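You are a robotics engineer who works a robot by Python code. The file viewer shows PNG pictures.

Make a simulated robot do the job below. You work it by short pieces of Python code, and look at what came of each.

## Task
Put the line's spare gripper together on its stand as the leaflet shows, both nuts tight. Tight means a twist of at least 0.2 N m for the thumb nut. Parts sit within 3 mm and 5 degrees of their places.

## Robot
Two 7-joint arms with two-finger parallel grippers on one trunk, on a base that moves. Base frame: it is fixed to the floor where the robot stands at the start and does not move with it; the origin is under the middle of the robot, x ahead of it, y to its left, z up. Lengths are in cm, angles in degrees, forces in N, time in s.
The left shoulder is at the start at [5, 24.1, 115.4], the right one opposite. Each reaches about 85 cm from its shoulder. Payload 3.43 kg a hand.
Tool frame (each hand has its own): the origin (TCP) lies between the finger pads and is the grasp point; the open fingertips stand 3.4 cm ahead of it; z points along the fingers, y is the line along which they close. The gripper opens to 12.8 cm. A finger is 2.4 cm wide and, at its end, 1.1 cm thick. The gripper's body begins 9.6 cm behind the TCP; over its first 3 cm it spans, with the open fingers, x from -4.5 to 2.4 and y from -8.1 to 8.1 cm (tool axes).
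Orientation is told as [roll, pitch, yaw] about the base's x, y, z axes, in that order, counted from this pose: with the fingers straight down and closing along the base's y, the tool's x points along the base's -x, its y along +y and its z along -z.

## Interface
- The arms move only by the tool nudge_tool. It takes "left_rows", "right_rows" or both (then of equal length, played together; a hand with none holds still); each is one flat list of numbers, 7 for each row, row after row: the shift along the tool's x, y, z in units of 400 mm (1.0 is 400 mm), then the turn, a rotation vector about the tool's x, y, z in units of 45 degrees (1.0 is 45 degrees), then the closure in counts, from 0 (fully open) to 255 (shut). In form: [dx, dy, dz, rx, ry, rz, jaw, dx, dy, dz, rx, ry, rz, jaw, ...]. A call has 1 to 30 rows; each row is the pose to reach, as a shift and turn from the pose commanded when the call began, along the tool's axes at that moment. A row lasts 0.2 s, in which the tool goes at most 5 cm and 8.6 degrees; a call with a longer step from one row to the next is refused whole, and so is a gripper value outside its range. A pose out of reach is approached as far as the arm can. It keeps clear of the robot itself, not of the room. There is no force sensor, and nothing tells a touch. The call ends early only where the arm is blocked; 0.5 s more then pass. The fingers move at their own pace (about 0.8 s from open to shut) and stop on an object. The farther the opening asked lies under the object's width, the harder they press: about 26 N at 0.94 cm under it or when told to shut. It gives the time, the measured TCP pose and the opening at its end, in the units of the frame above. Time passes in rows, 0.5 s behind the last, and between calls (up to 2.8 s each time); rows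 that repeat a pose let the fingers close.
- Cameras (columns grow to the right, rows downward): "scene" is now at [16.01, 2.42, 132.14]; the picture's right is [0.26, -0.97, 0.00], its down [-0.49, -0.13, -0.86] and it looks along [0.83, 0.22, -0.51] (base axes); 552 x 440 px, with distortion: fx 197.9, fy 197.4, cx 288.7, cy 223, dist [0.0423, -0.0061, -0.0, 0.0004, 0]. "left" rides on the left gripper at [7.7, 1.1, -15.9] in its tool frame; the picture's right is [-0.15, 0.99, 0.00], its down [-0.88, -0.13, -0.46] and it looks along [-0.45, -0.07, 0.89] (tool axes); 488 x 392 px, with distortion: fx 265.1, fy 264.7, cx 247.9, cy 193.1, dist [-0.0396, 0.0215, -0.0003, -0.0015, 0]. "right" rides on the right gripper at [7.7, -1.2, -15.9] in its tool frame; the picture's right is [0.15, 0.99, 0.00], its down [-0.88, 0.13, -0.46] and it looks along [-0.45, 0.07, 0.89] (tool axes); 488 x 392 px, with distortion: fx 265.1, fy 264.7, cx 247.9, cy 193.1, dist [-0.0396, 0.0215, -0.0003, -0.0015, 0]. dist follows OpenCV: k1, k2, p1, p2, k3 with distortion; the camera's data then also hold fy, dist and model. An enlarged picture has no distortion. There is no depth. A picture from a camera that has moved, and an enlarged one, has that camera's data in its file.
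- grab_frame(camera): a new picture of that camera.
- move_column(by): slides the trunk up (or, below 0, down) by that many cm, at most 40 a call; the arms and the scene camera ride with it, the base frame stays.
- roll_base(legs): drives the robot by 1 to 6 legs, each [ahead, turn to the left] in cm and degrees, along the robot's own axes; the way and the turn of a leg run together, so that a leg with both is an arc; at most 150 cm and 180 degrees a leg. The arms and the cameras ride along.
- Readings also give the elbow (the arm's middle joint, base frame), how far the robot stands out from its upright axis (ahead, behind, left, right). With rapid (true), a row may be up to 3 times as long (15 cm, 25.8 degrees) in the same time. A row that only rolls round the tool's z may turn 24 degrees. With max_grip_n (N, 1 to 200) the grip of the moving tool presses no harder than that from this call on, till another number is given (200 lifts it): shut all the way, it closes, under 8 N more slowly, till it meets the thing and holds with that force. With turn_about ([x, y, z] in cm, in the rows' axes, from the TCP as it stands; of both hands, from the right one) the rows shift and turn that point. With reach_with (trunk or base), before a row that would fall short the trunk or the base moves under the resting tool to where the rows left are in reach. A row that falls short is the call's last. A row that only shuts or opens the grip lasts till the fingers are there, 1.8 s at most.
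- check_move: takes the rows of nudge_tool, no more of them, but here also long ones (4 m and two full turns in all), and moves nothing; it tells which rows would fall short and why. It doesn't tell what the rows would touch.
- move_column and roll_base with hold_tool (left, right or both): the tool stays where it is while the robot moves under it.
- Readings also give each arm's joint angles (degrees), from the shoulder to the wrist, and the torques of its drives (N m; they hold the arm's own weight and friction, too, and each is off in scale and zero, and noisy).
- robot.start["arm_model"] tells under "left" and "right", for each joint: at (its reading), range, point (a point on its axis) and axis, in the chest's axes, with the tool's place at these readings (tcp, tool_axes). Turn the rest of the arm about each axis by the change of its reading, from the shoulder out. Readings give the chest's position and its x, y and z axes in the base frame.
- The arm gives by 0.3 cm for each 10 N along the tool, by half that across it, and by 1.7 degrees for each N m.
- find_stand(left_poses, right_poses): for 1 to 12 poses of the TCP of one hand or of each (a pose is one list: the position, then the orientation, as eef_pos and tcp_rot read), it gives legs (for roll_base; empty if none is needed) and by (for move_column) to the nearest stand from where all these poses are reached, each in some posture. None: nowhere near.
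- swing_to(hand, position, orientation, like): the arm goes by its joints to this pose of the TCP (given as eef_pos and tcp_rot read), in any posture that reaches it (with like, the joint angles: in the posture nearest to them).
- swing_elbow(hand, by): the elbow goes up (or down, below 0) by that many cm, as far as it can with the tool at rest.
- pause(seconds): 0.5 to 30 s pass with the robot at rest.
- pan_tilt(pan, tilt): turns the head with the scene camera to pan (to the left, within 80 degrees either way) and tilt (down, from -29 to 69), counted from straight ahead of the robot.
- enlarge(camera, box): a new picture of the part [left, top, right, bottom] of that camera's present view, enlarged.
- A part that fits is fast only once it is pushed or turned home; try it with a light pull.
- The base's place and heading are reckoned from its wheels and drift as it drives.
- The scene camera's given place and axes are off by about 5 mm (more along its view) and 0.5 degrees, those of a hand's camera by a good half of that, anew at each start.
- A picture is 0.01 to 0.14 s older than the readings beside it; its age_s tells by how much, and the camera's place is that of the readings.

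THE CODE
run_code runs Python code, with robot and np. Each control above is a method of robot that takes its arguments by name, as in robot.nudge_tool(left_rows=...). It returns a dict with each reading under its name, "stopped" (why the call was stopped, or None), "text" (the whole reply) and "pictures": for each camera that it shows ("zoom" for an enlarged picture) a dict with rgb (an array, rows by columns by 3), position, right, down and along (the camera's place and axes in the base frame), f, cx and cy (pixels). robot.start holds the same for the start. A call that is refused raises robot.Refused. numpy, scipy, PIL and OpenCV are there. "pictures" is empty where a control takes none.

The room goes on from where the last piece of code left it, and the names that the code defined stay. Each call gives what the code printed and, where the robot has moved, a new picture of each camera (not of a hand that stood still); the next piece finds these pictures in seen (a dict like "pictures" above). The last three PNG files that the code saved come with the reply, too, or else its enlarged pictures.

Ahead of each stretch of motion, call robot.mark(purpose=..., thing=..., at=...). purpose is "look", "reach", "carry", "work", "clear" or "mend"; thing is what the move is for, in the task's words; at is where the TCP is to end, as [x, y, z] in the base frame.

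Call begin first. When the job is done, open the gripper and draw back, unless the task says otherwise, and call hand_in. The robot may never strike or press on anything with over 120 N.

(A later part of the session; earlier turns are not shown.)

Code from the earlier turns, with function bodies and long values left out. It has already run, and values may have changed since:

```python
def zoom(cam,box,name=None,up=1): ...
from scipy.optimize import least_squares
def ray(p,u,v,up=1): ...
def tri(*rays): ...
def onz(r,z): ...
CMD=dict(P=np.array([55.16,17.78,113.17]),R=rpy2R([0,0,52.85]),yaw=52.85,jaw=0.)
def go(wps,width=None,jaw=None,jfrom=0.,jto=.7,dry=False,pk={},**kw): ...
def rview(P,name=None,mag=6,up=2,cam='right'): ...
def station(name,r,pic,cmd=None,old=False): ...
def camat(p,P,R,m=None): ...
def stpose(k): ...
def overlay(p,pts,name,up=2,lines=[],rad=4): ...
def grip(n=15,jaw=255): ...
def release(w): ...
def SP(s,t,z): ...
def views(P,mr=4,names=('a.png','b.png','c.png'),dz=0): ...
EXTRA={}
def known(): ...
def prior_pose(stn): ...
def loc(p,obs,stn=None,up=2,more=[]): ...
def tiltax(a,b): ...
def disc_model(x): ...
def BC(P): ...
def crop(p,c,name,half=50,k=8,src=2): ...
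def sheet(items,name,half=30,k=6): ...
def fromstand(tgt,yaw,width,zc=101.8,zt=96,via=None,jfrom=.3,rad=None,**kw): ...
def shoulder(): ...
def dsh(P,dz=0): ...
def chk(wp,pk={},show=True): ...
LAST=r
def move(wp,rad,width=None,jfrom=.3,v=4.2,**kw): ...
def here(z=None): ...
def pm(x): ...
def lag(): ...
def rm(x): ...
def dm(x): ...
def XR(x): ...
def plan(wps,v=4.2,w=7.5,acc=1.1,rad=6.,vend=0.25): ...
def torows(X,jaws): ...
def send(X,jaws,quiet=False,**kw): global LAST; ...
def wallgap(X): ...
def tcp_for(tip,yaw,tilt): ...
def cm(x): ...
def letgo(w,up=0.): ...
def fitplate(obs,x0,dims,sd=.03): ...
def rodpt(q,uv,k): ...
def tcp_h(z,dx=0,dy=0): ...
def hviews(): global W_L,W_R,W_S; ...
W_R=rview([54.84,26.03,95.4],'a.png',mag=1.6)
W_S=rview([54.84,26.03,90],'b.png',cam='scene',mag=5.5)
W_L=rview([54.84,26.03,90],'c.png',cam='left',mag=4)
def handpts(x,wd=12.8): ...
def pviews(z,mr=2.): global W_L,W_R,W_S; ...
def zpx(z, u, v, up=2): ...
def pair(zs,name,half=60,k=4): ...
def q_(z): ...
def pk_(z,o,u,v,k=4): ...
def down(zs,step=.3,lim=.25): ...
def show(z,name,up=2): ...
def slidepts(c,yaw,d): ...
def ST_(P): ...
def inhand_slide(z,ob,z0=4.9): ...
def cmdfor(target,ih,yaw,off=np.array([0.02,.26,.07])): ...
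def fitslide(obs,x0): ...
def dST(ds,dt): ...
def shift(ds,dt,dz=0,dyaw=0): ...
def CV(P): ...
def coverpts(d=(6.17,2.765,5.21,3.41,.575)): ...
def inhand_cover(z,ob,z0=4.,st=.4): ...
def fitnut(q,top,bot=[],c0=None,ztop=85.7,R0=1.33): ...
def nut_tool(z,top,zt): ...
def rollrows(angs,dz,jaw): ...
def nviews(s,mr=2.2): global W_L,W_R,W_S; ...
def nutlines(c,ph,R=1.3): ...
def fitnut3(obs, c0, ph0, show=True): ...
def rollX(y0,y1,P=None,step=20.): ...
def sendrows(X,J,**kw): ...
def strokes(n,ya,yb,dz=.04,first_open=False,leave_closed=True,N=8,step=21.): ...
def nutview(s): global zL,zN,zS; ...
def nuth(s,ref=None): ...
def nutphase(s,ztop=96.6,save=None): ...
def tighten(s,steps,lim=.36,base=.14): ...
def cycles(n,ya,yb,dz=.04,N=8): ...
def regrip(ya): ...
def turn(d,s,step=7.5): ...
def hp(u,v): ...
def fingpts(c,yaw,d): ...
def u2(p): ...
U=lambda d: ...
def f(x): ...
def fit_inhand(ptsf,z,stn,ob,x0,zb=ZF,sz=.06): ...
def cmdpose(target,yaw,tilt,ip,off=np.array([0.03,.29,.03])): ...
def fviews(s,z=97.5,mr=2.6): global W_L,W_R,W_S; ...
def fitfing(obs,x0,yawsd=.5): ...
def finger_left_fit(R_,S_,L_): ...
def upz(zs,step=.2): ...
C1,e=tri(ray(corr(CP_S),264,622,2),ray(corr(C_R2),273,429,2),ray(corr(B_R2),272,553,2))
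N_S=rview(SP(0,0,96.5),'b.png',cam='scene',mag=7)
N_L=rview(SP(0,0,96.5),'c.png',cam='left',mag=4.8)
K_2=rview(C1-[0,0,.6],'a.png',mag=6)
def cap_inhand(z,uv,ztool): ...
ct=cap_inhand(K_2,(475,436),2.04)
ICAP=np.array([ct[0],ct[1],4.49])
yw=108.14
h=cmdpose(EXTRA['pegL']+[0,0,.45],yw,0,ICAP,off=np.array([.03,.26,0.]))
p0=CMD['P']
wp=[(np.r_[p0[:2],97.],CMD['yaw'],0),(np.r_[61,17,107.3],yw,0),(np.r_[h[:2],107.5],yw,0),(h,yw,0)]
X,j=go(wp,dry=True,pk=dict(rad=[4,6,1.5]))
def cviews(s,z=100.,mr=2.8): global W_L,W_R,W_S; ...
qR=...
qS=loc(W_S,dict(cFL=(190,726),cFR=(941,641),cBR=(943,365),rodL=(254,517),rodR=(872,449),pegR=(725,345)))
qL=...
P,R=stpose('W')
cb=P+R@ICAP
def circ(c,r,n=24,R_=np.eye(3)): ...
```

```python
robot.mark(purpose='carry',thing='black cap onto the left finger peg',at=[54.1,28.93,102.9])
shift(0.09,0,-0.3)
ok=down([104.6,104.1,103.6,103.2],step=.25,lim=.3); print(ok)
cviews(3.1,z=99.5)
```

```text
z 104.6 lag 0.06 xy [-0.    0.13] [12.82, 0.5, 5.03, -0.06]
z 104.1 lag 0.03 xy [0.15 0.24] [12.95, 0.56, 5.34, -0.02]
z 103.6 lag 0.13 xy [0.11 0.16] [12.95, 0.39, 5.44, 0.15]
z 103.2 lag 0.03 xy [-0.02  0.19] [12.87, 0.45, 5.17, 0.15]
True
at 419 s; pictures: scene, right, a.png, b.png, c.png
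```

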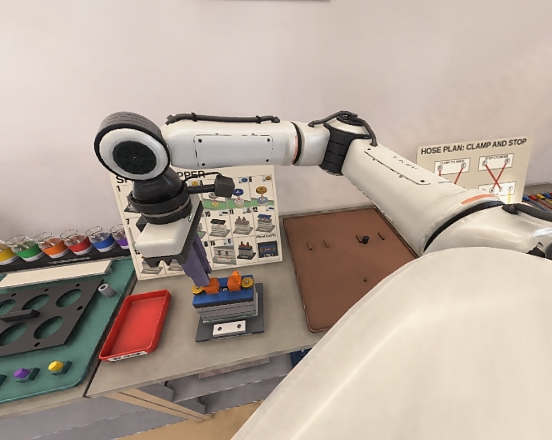

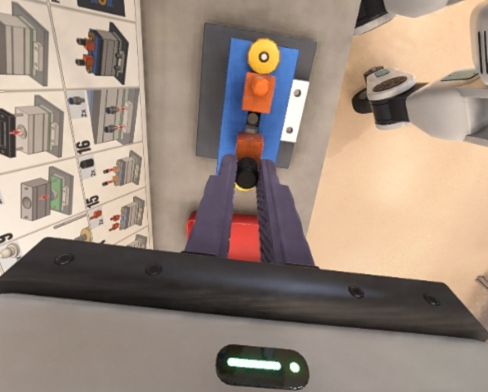

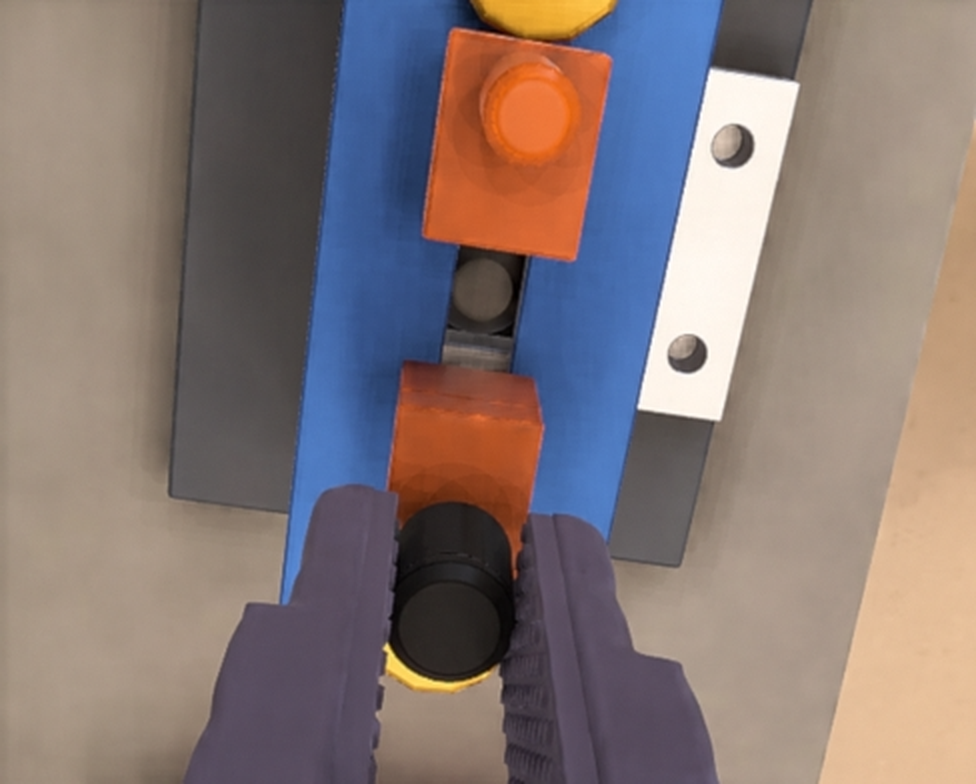

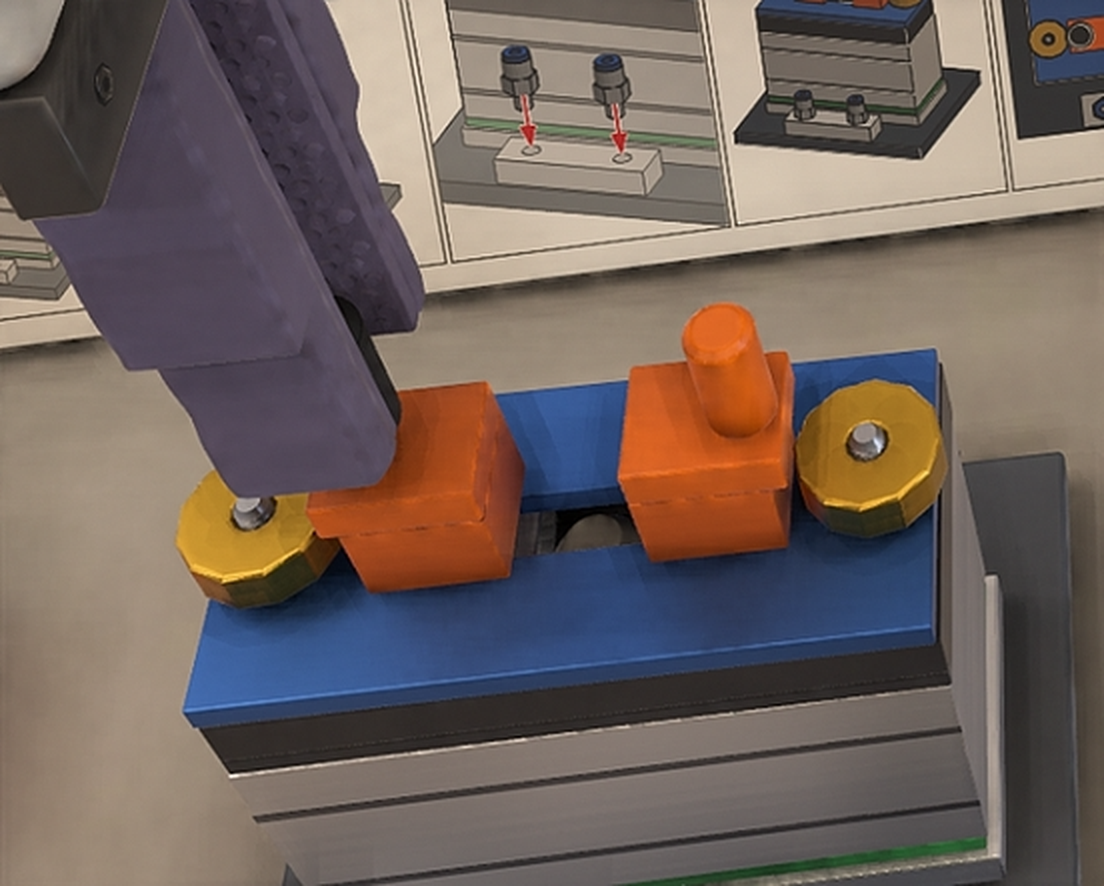

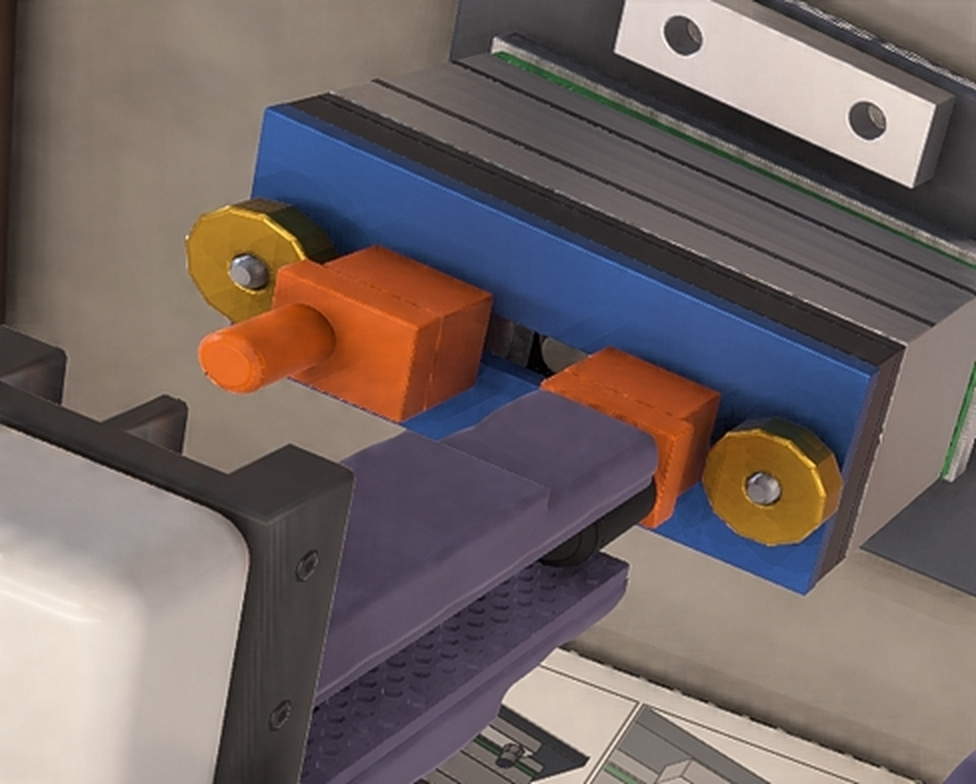

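```python
robot.mark(purpose='work',thing='press the black cap home',at=[54.1,28.93,102.4])
ok=down([102.95,102.7,102.5,102.3],step=.25,lim=.3); print(ok, LAST['right_eef_pos'], LAST['right_opening'] if 'right_opening' in LAST else list(LAST.keys()))
W_R=rview(SP(2,0,99),'a.png',mag=4)
```

```text
z 102.95 lag 0.02 xy [-0.11  0.22] [12.98, 0.69, 5.23, -0.03]
z 102.7 lag 0.15 xy [-0.05  0.28] [11.68, 0.43, 4.58, 0.16]
z 102.5 lag 0.35 xy [-0.08  0.2 ] [10.98, -0.12, 3.78, -0.1]
False [54.02, 29.14, 102.85] ['stopped', 'text', 'time', 'left_eef_pos', 'left_tcp_rot', 'left_gripper_width', 'left_joint angles', 'left_joint torques', 'left_elbow', 'right_eef_pos', 'right_tcp_rot', 'right_gripper_width', 'right_joint angles', 'right_joint torques', 'right_elbow', "right joints allow a turn about the tool's z of", 'trunk travel left (down, up)', 'robot x, y, heading', 'stands out', 'chest position', 'chest axes', 'head pan, tilt', 'pictures']
at 420 s; pictures: scene, right, a.png
```

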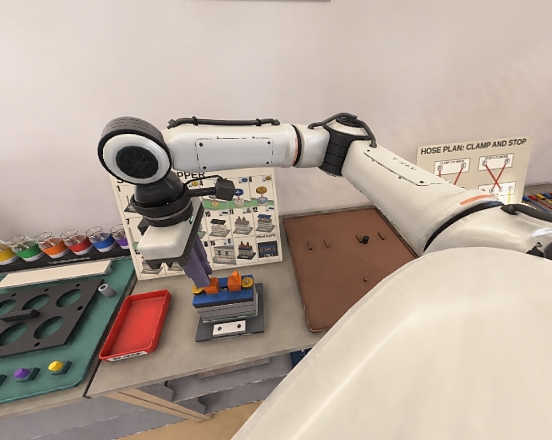

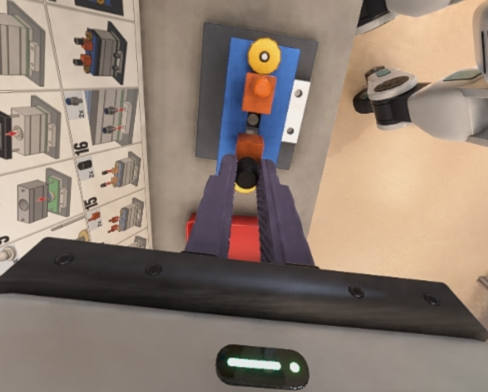

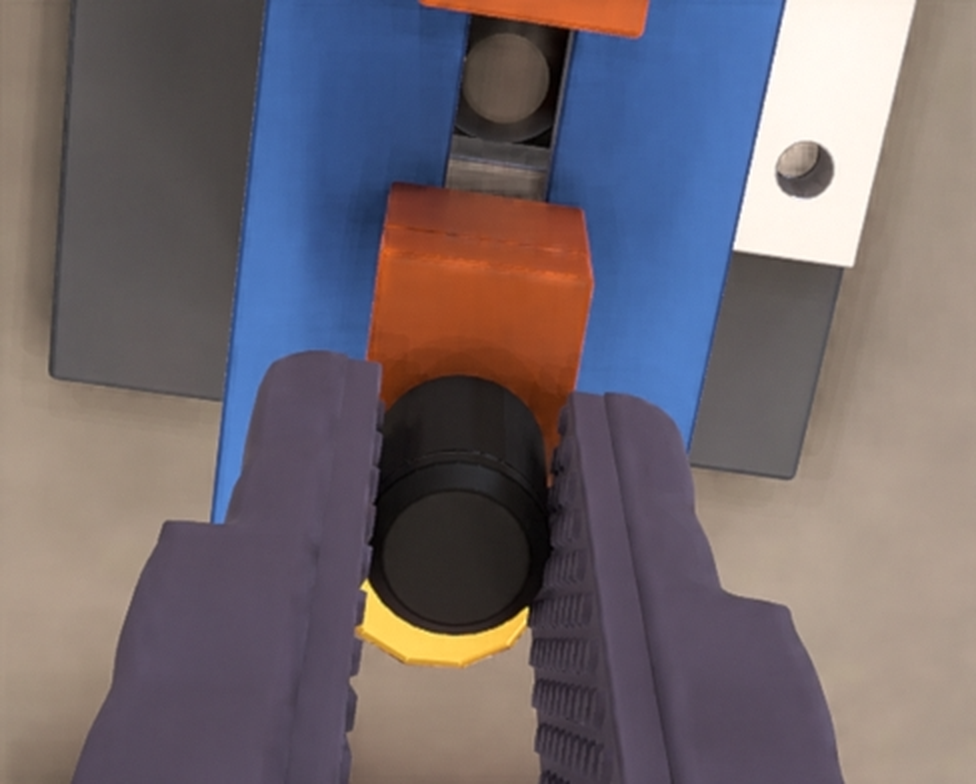

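```python
z1=zoom('right',[62,14,142,94],'a.png',2)
z2=zoom('right',[65,140,155,240],'b.png',2)
z3=zoom('scene',[225,225,285,270],'c.png',2)
```

```text
at 420 s; pictures: a.png, b.png, c.png
```

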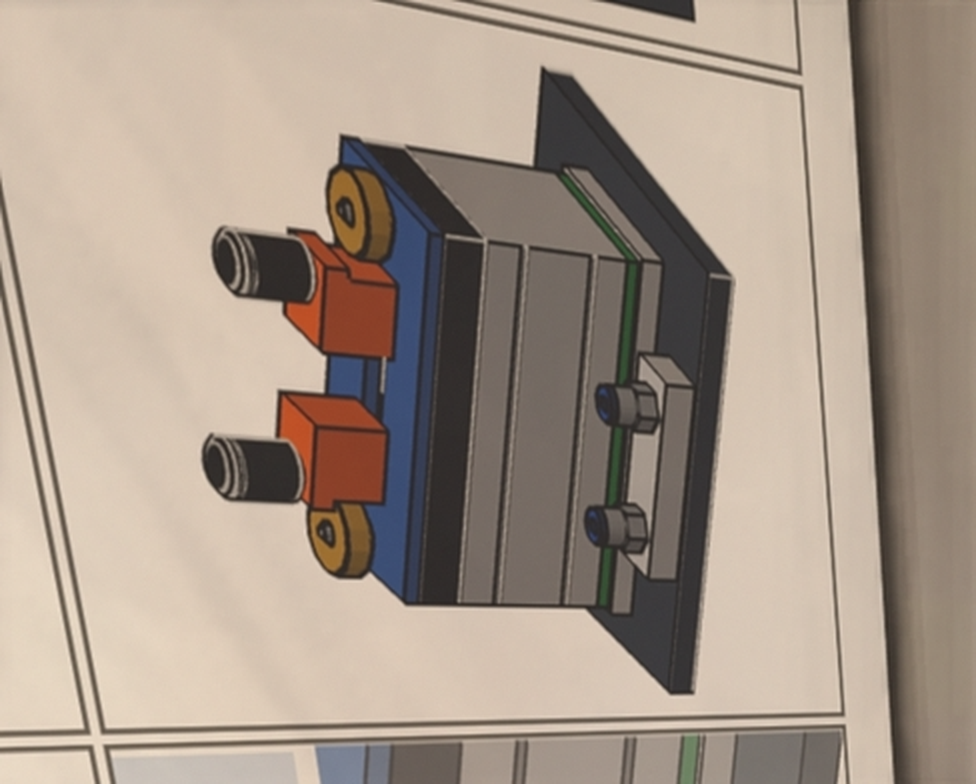

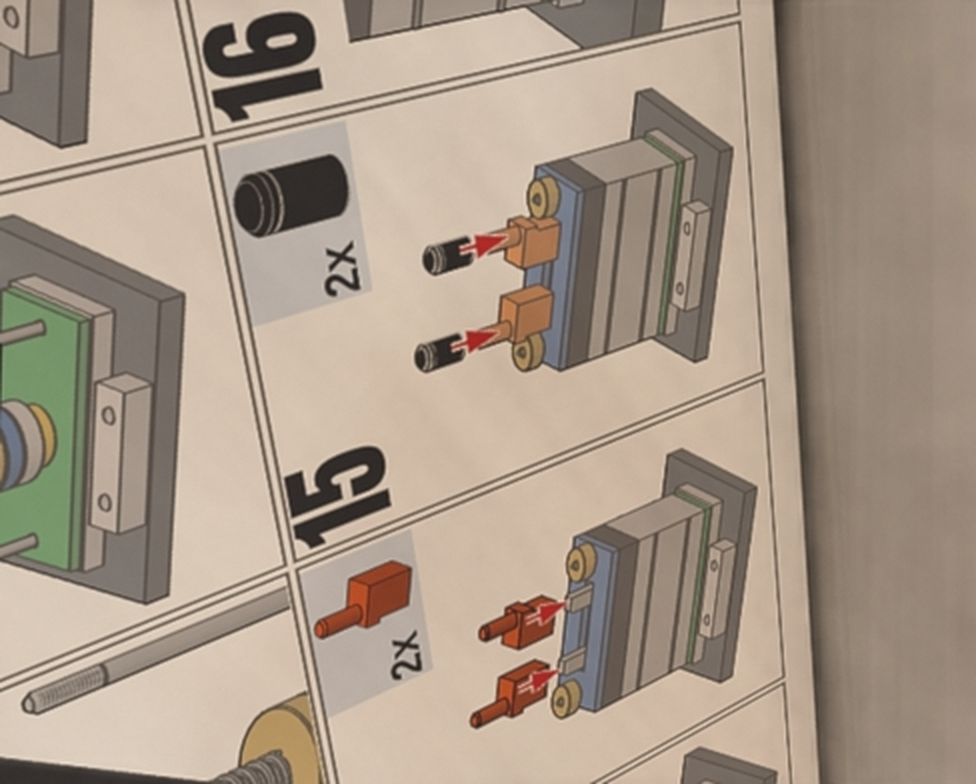

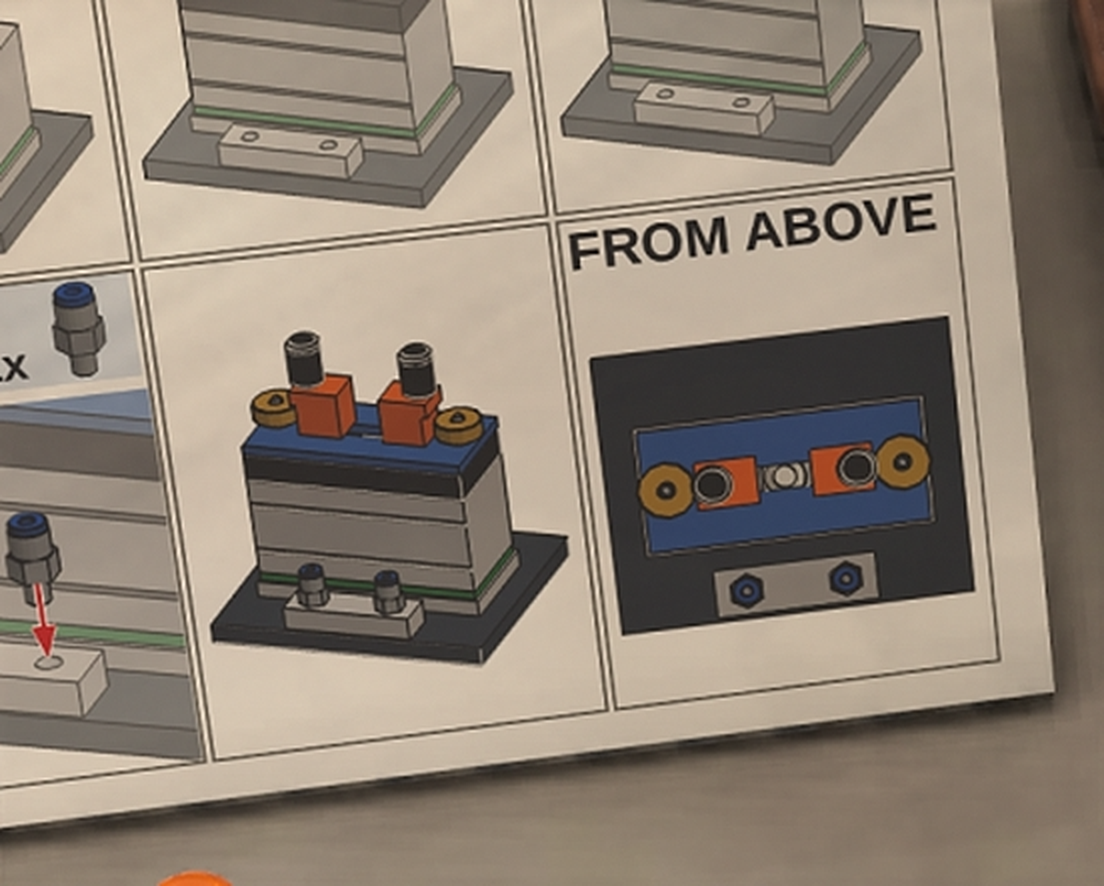

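```python
for z in [102.3,102.1]:
    ok=down([z],step=.25,lim=.8); print(LAST['right_eef_pos'],LAST['right_tcp_rot'],LAST['right_gripper_width'])
    if not ok: break
W_R2=rview(SP(2,0,99),'a.png',mag=4)
W_S=rview(SP(1,0,98),'b.png',cam='scene',mag=6.3); W_L=rview(SP(1,0,98),'c.png',cam='left',mag=5)
```

```text
z 102.3 lag 0.53 xy [-0.13  0.2 ] [10.67, 0.76, 3.13, 0.09]
[53.97, 29.14, 102.83] [0.0, -0.1, 108.0] 1.69
z 102.1 lag 0.68 xy [-0.05  0.18] [8.22, -0.1, 1.9, -0.26]
[54.05, 29.12, 102.78] [-0.2, -0.2, 108.0] 1.69
at 421 s; pictures: scene, a.png, b.png, c.png
```

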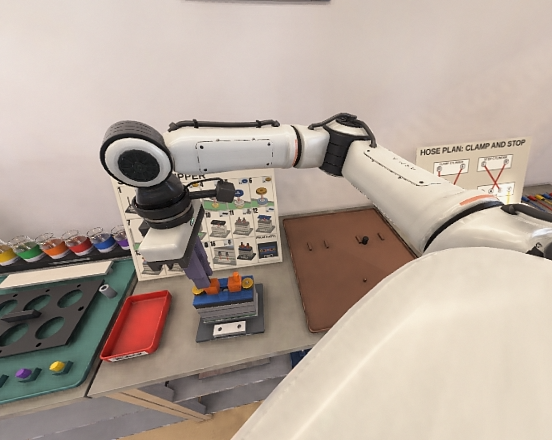

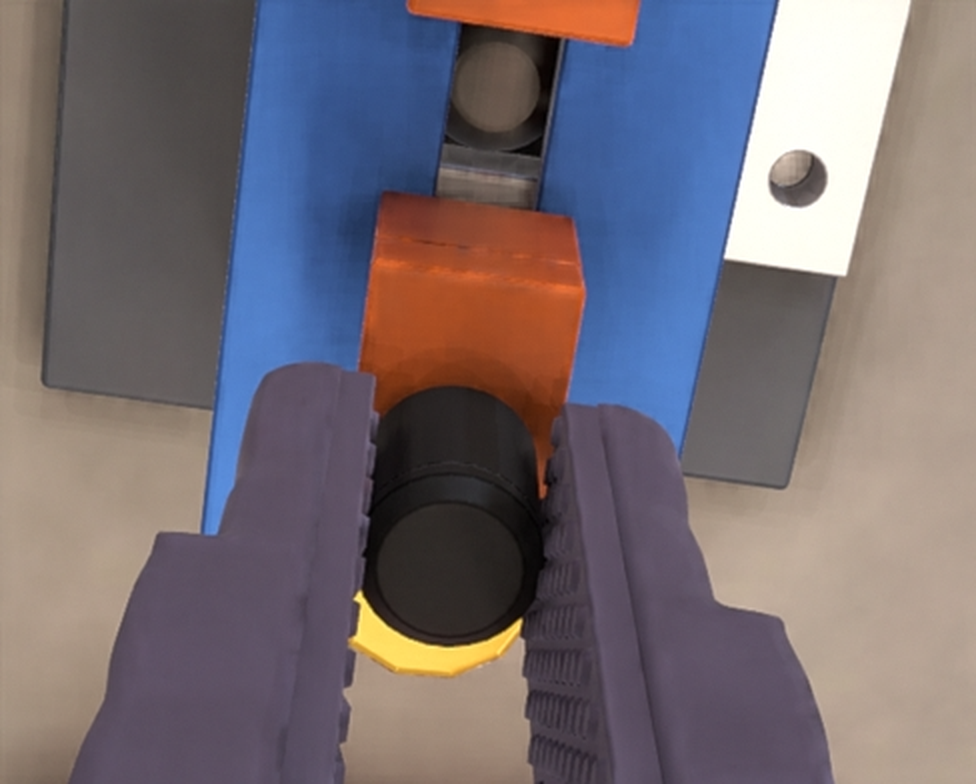

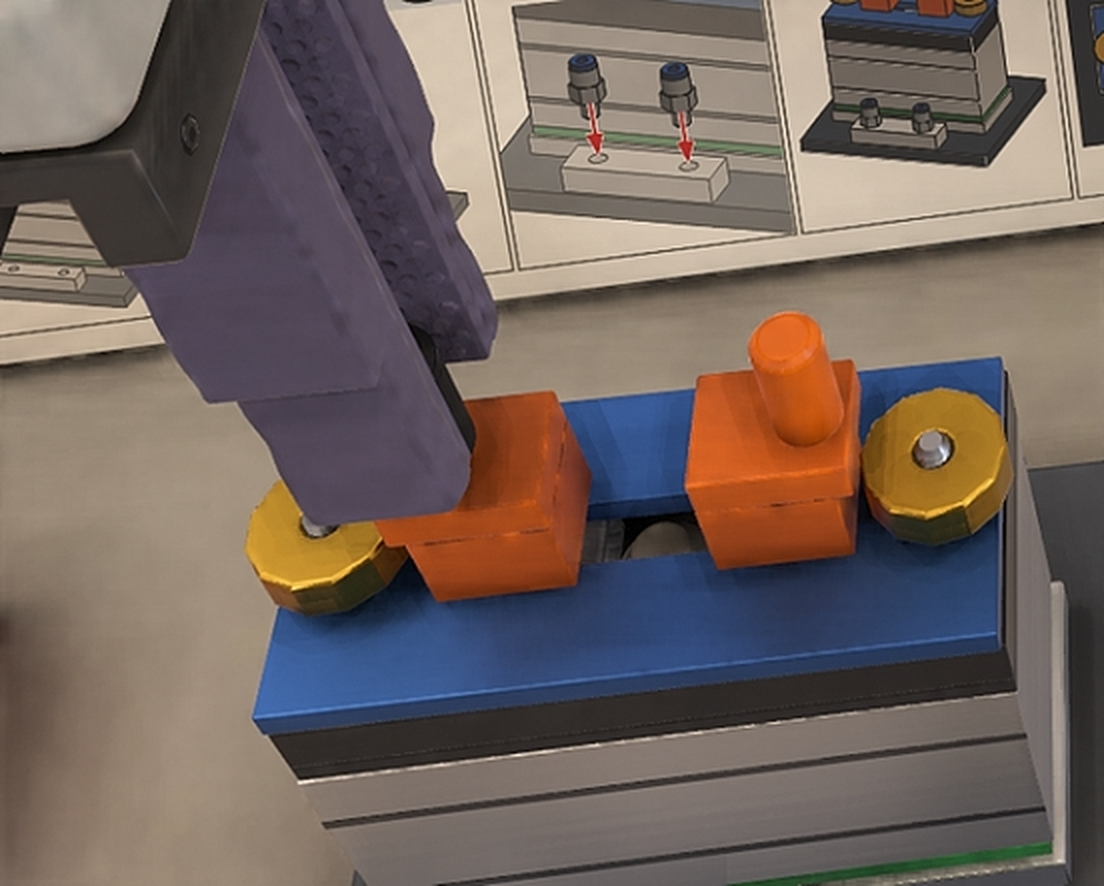

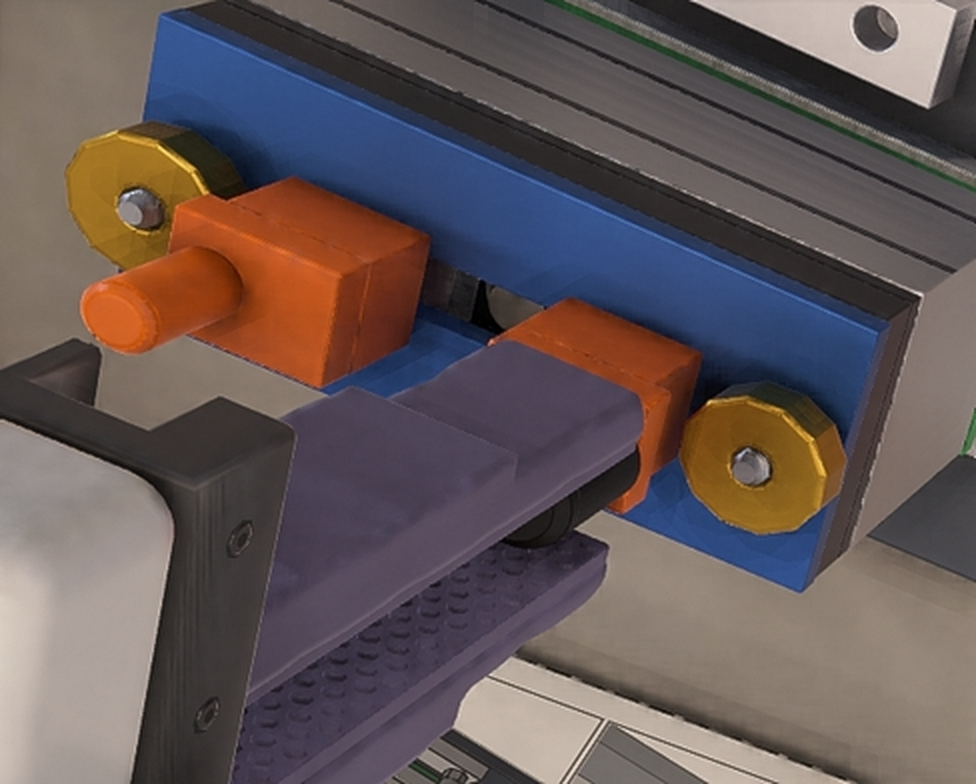

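```python
K=known()
for k,v in K.items(): print(k,np.round(ST_(v),2),end='; ')
ob=dict(cFL=(407,602),cFR=(433,237),cBR=(342,136),blkFL=(655,578),blkFR=(669,388),blkBR=(640,357),rodL=(324,531),rodR=(345,209))
z1b=zoom('right',[74,26,118,82],'a.png',2)
```

```text
rodL [ 5.22 -0.   96.92]; rodR [-5.22  0.   96.92]; mid [ 0.    0.   93.07]; plFL [ 6.39 -2.96 86.31]; plFR [-6.39 -2.96 86.31]; plBL [ 6.39  2.96 86.31]; plBR [-6.39  2.96 86.31]; blkFL [ 3.59 -6.17 86.71]; blkFR [-3.59 -6.17 86.71]; blkBL [ 3.59 -4.03 86.71]; blkBR [-3.59 -4.03 86.71]; holeL [ 2.2  -5.11 86.71]; holeR [-2.2  -5.11 86.71]; stFL [ 7.7  -7.   85.31]; stFR [-7.7  -7.   85.31]; stBL [ 7.7   5.   85.31]; stBR [-7.7   5.   85.31]; bB [-22.64   4.93  84.94]; bBL [-19.79   5.67  84.91]; bBR [-25.3    6.14  84.91]; bF [-23.55  -5.44  84.96]; bFL [-20.85  -6.68  84.98]; bFR [-26.4   -6.16  84.95]; cap1 [-26.9    8.66  86.95]; gBL [ 6.16  2.74 94.65]; gBR [-6.24  2.74 94.65]; gFL [ 6.16 -2.78 94.65]; gFR [-6.24 -2.78 94.65]; gL [-21.77  18.69  85.78]; gM [-26.97  18.96  85.76]; gR [-32.17  19.25  85.76]; gold [-33.16   1.67  85.14]; kBR [-29.88  30.89  85.89]; kFR [-30.1   25.21  86.02]; kR [-28.98  27.94  86.06]; nut1 [-39.5   25.59  85.83]; yel [-45.49  30.3   85.22]; hR [-5.29 -0.2  98.57]; hM [-0.1  -0.26 98.51]; hL [ 5.13 -0.31 98.55]; hBR [-6.25  2.55 98.62]; hFR [-6.32 -2.97 98.51]; hBL [ 6.12  2.42 98.64]; hFL [ 6.05 -3.14 98.56]; iM [-0.28 -0.19 95.69]; iBR [-6.43  2.64 95.72]; iFR [-6.49 -2.88 95.69]; iBL [ 5.94  2.5  95.76]; iFL [ 5.86 -3.07 95.74]; jBR [-6.35  2.55 86.94]; jFR [-6.38 -2.99 87.07]; jBL [ 6.    2.54 87.03]; jFL [ 6.02 -3.05 87.15]; ring [-47.52  23.45  85.06]; fing1 [-52.57  29.76  89.47]; cone [-39.69  32.6   86.56]; hoR [-49.5   11.18  90.45]; hoL [-39.34   8.98  90.44]; hoFR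 [-51.04   8.64  90.42]; hoFL [-39.     6.06  90.44]; hoBL [-37.82  11.48  90.43]; nut2 [-48.02   3.06  85.76]; pist [-41.73  -1.56  86.03]; peg [-37.47   3.88  85.21]; hoBR [-49.87  14.07  90.46]; fit1 [-46.8   -2.16  87.61]; HFL [ 6.16 -2.83 92.91]; HFR [-6.23 -2.76 92.89]; HBL [ 6.2   2.69 92.94]; HBR [-6.2   2.77 92.93]; pFL [ 3.8  -1.1  94.65]; pFR [-3.89 -1.1  94.65]; pBL [ 3.8   1.04 94.65]; pBR [-3.89  1.04 94.65]; coneT [-0.04  0.02 94.45]; cBR [-6.22  2.69 95.2 ]; cFR [-6.18 -2.83 95.2 ]; cFL [ 6.2  -2.77 95.21]; cBL [ 6.19  2.8  95.2 ]; postR [-2.5   0.03 96.87]; postL [ 2.3   0.05 96.91]; pegL [  3.09   0.08 100.43]; pegR [ -3.34   0.06 100.45];
at 421 s; pictures: a.png
```

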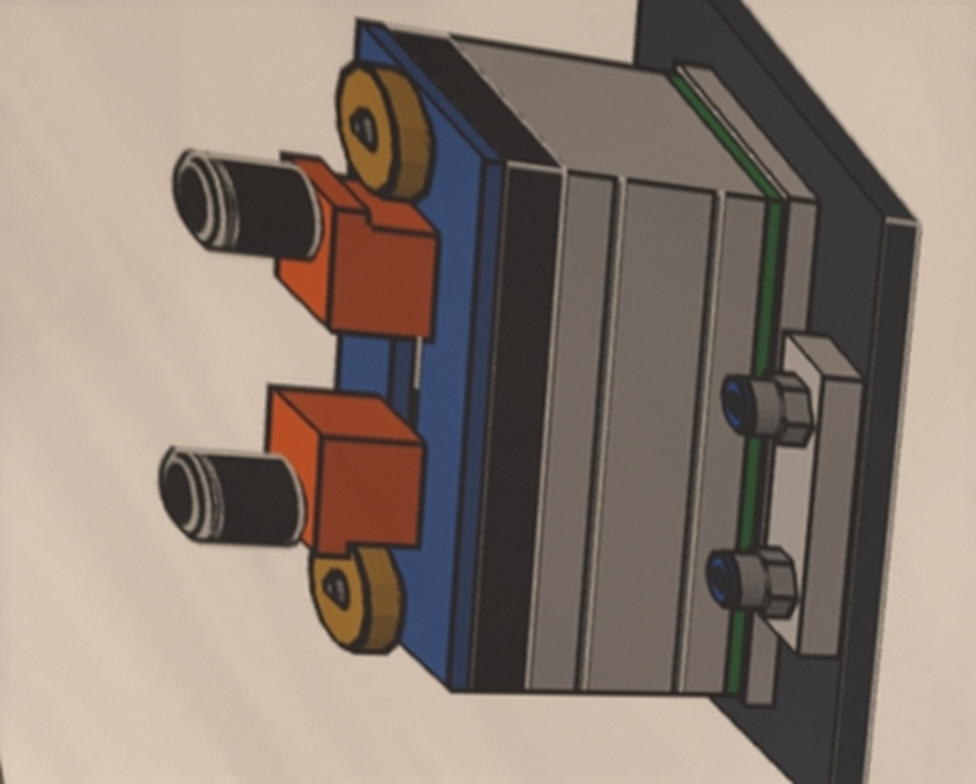

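```python
X=np.array([[6.2,-2.77,95.2],[-6.2,-2.77,95.2],[-6.2,2.77,95.2],[3.59,-6.17,86.71],[-3.59,-6.17,86.71],[-3.59,-4.03,86.71],[6.39,-2.96,86.31],[-6.39,-2.96,86.31],[-6.39,2.96,86.31],[-7.7,-7,85.31],[5.22,0,96.92],[-5.22,0,96.92]])
U=np.array([[451,689],[488,160],[359,20],[801,653],[823,375],[786,335],[747,704],[789,199],[681,66],[886,216],[331,587],[359,128]],float)
X0=X-[0,0,92]
def pj(p,X):
    M=np.r_[p,1].reshape(3,4); h=np.c_[X,np.ones(len(X))]@M.T; return h[:,:2]/h[:,2:]
A=np.linalg.lstsq(np.c_[X0,np.ones(len(X0))],U,rcond=None)[0]
r=least_squares(lambda p:(pj(p,X0)-U).ravel(),np.r_[A[:,0],A[:,1],0,0,0]); print(np.round(r.fun,1))
def solve(uv,t):
    s=least_squares(lambda x:(pj(r.x,np.array([[x[0],t,x[1]-92]]))[0]-uv),[0,95]); return s.x
print('capL',solve([178,487],0),'capR',solve([192,194],0))
print('slab L inner front top',solve([323,436],-1.05),'slab R',solve([330,331],-1.05),'L outer',solve([317,555],-1.05),'R outer',solve([334,209],-1.05))
print('fitL top',solve([718,579],-5.11),'fitR',solve([735,404],-5.11))
print('cap bottom front', solve([305,505],-.85),solve([322,218],-.85))
```

```text
[ 1.3 -2.4 -2.7 -3.9  2.4  3.8 -2.6 -2.1 -1.4 -4.1 -0.7 -5.4  0.5  2.8 -0.5 -3.9 -1.2 -1.3  5.1 13.   1.2  4.8 -1.5 -1.4]
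capL [  3.07 101.04] capR [ -3.29 101.02]
slab L inner front top [ 1.25 98.06] slab R [-1.12 98.02] L outer [ 3.96 98.05] R outer [-3.82 98.09]
fitL top [ 2.29 88.87] fitR [-2.1  88.77]
cap bottom front [ 2.92 98.31] [-3.5  98.26]
at 421 s; pictures: none, as the robot has not moved
```

```python
ok=down([101.7],step=.2,lim=1.3); print(LAST['right_eef_pos'],LAST['right_gripper_width'])
robot.mark(purpose='work',thing='light pull on the black cap',at=[54.1,28.93,103.1])
upz([103.1],step=.35); print(LAST['right_eef_pos'],lag())
W_R3=rview(SP(2,0,99),'a.png',mag=4)
W_S=rview(SP(1,0,98),'b.png',cam='scene',mag=6.3); W_L=rview(SP(1,0,98),'c.png',cam='left',mag=5)
```

```text
z 101.7 lag 0.97 xy [-0.13  0.3 ] [6.46, 0.11, 0.42, -0.63]
[53.97, 29.24, 102.67] 1.7
z 103.1 lag -0.06 [14.13, 0.25, 5.76, -0.31]
[54.2, 29.14, 103.04] -0.05999999999998806
at 423 s; pictures: scene, right, a.png, b.png, c.png
```

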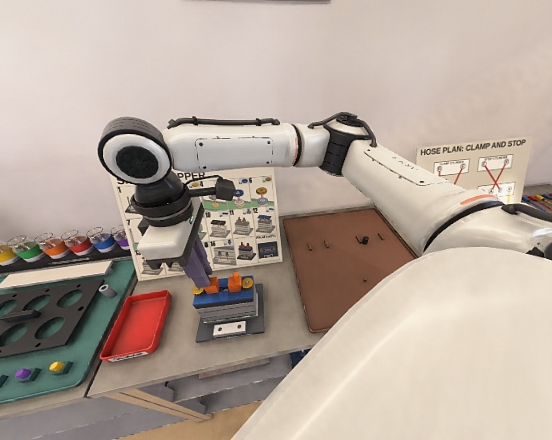

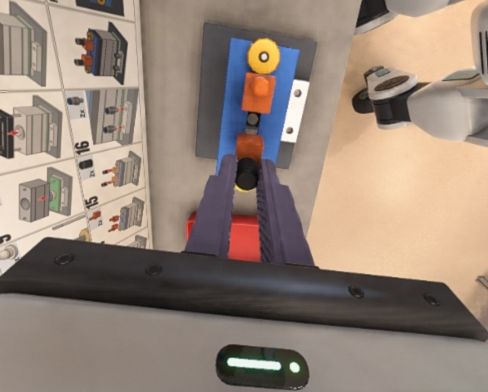

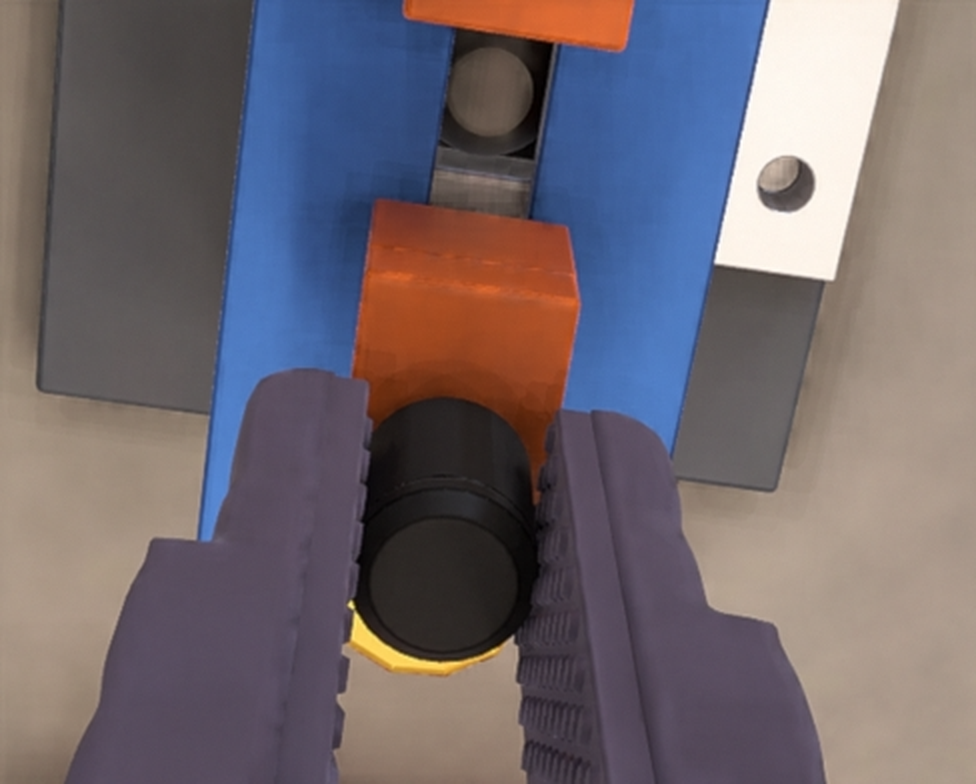

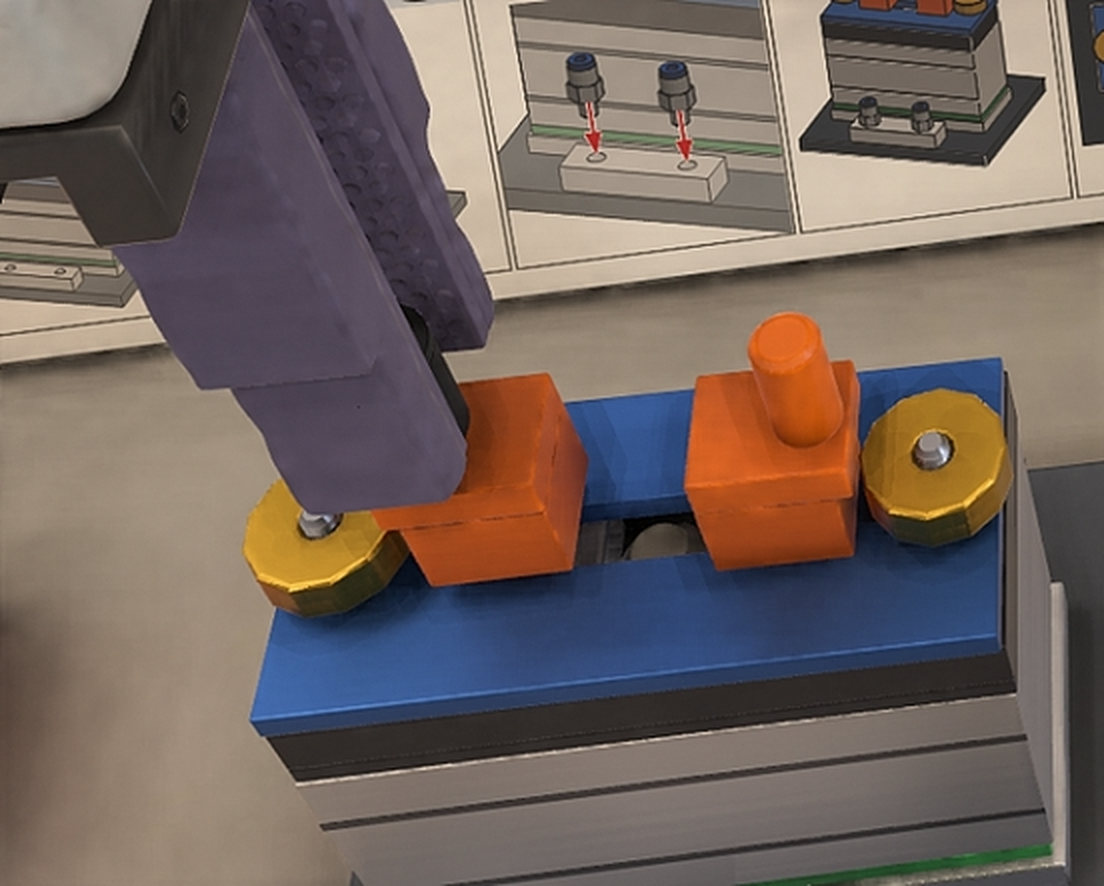

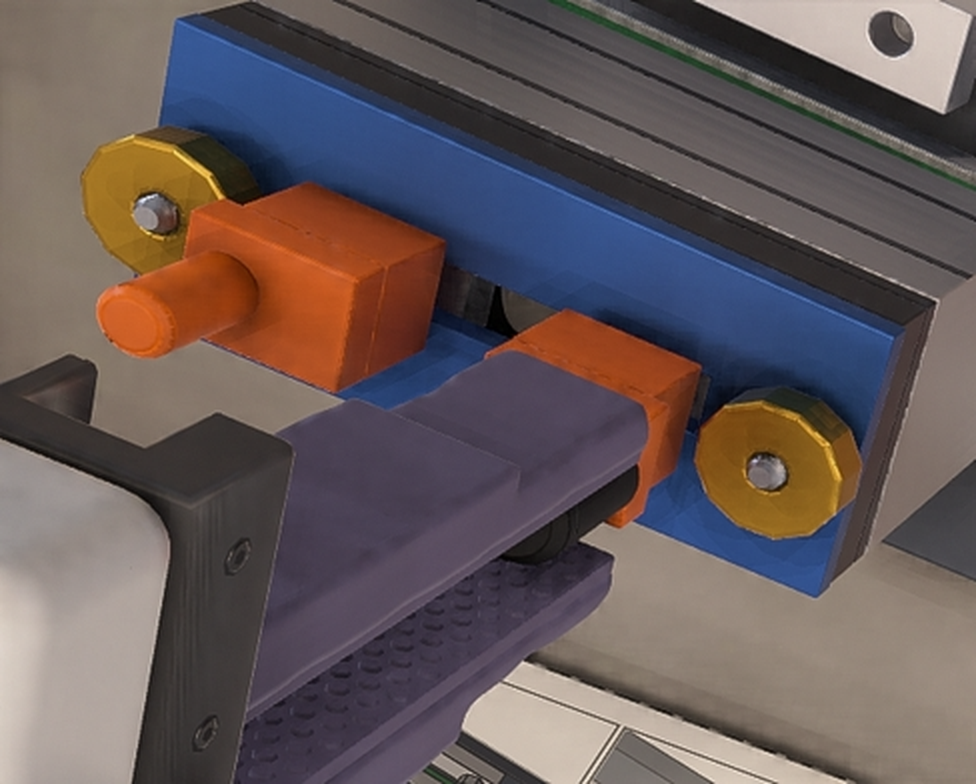

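```python
robot.mark(purpose='work',thing='press cap and finger back to the stop',at=[54.1,28.93,102.3])
ok=down([102.25],step=.3,lim=.8); print(LAST['right_eef_pos'])
robot.mark(purpose='clear',thing='black cap',at=[54.1,28.93,102.6])
letgo(3.2,up=.35); print(LAST['right_eef_pos'],LAST['right_gripper_width'])
W_R3=rview(SP(2,0,99),'a.png',mag=4)
W_S=rview(SP(1,0,98),'b.png',cam='scene',mag=6.3); W_L=rview(SP(1,0,98),'c.png',cam='left',mag=5)
```

```text
z 102.25 lag 0.41 xy [-0.06  0.15] [10.94, 0.36, 3.9, 0.04]
[54.04, 29.09, 102.66]
[54.04, 29.12, 102.67] 3.19
at 425 s; pictures: scene, right, a.png, b.png, c.png
```

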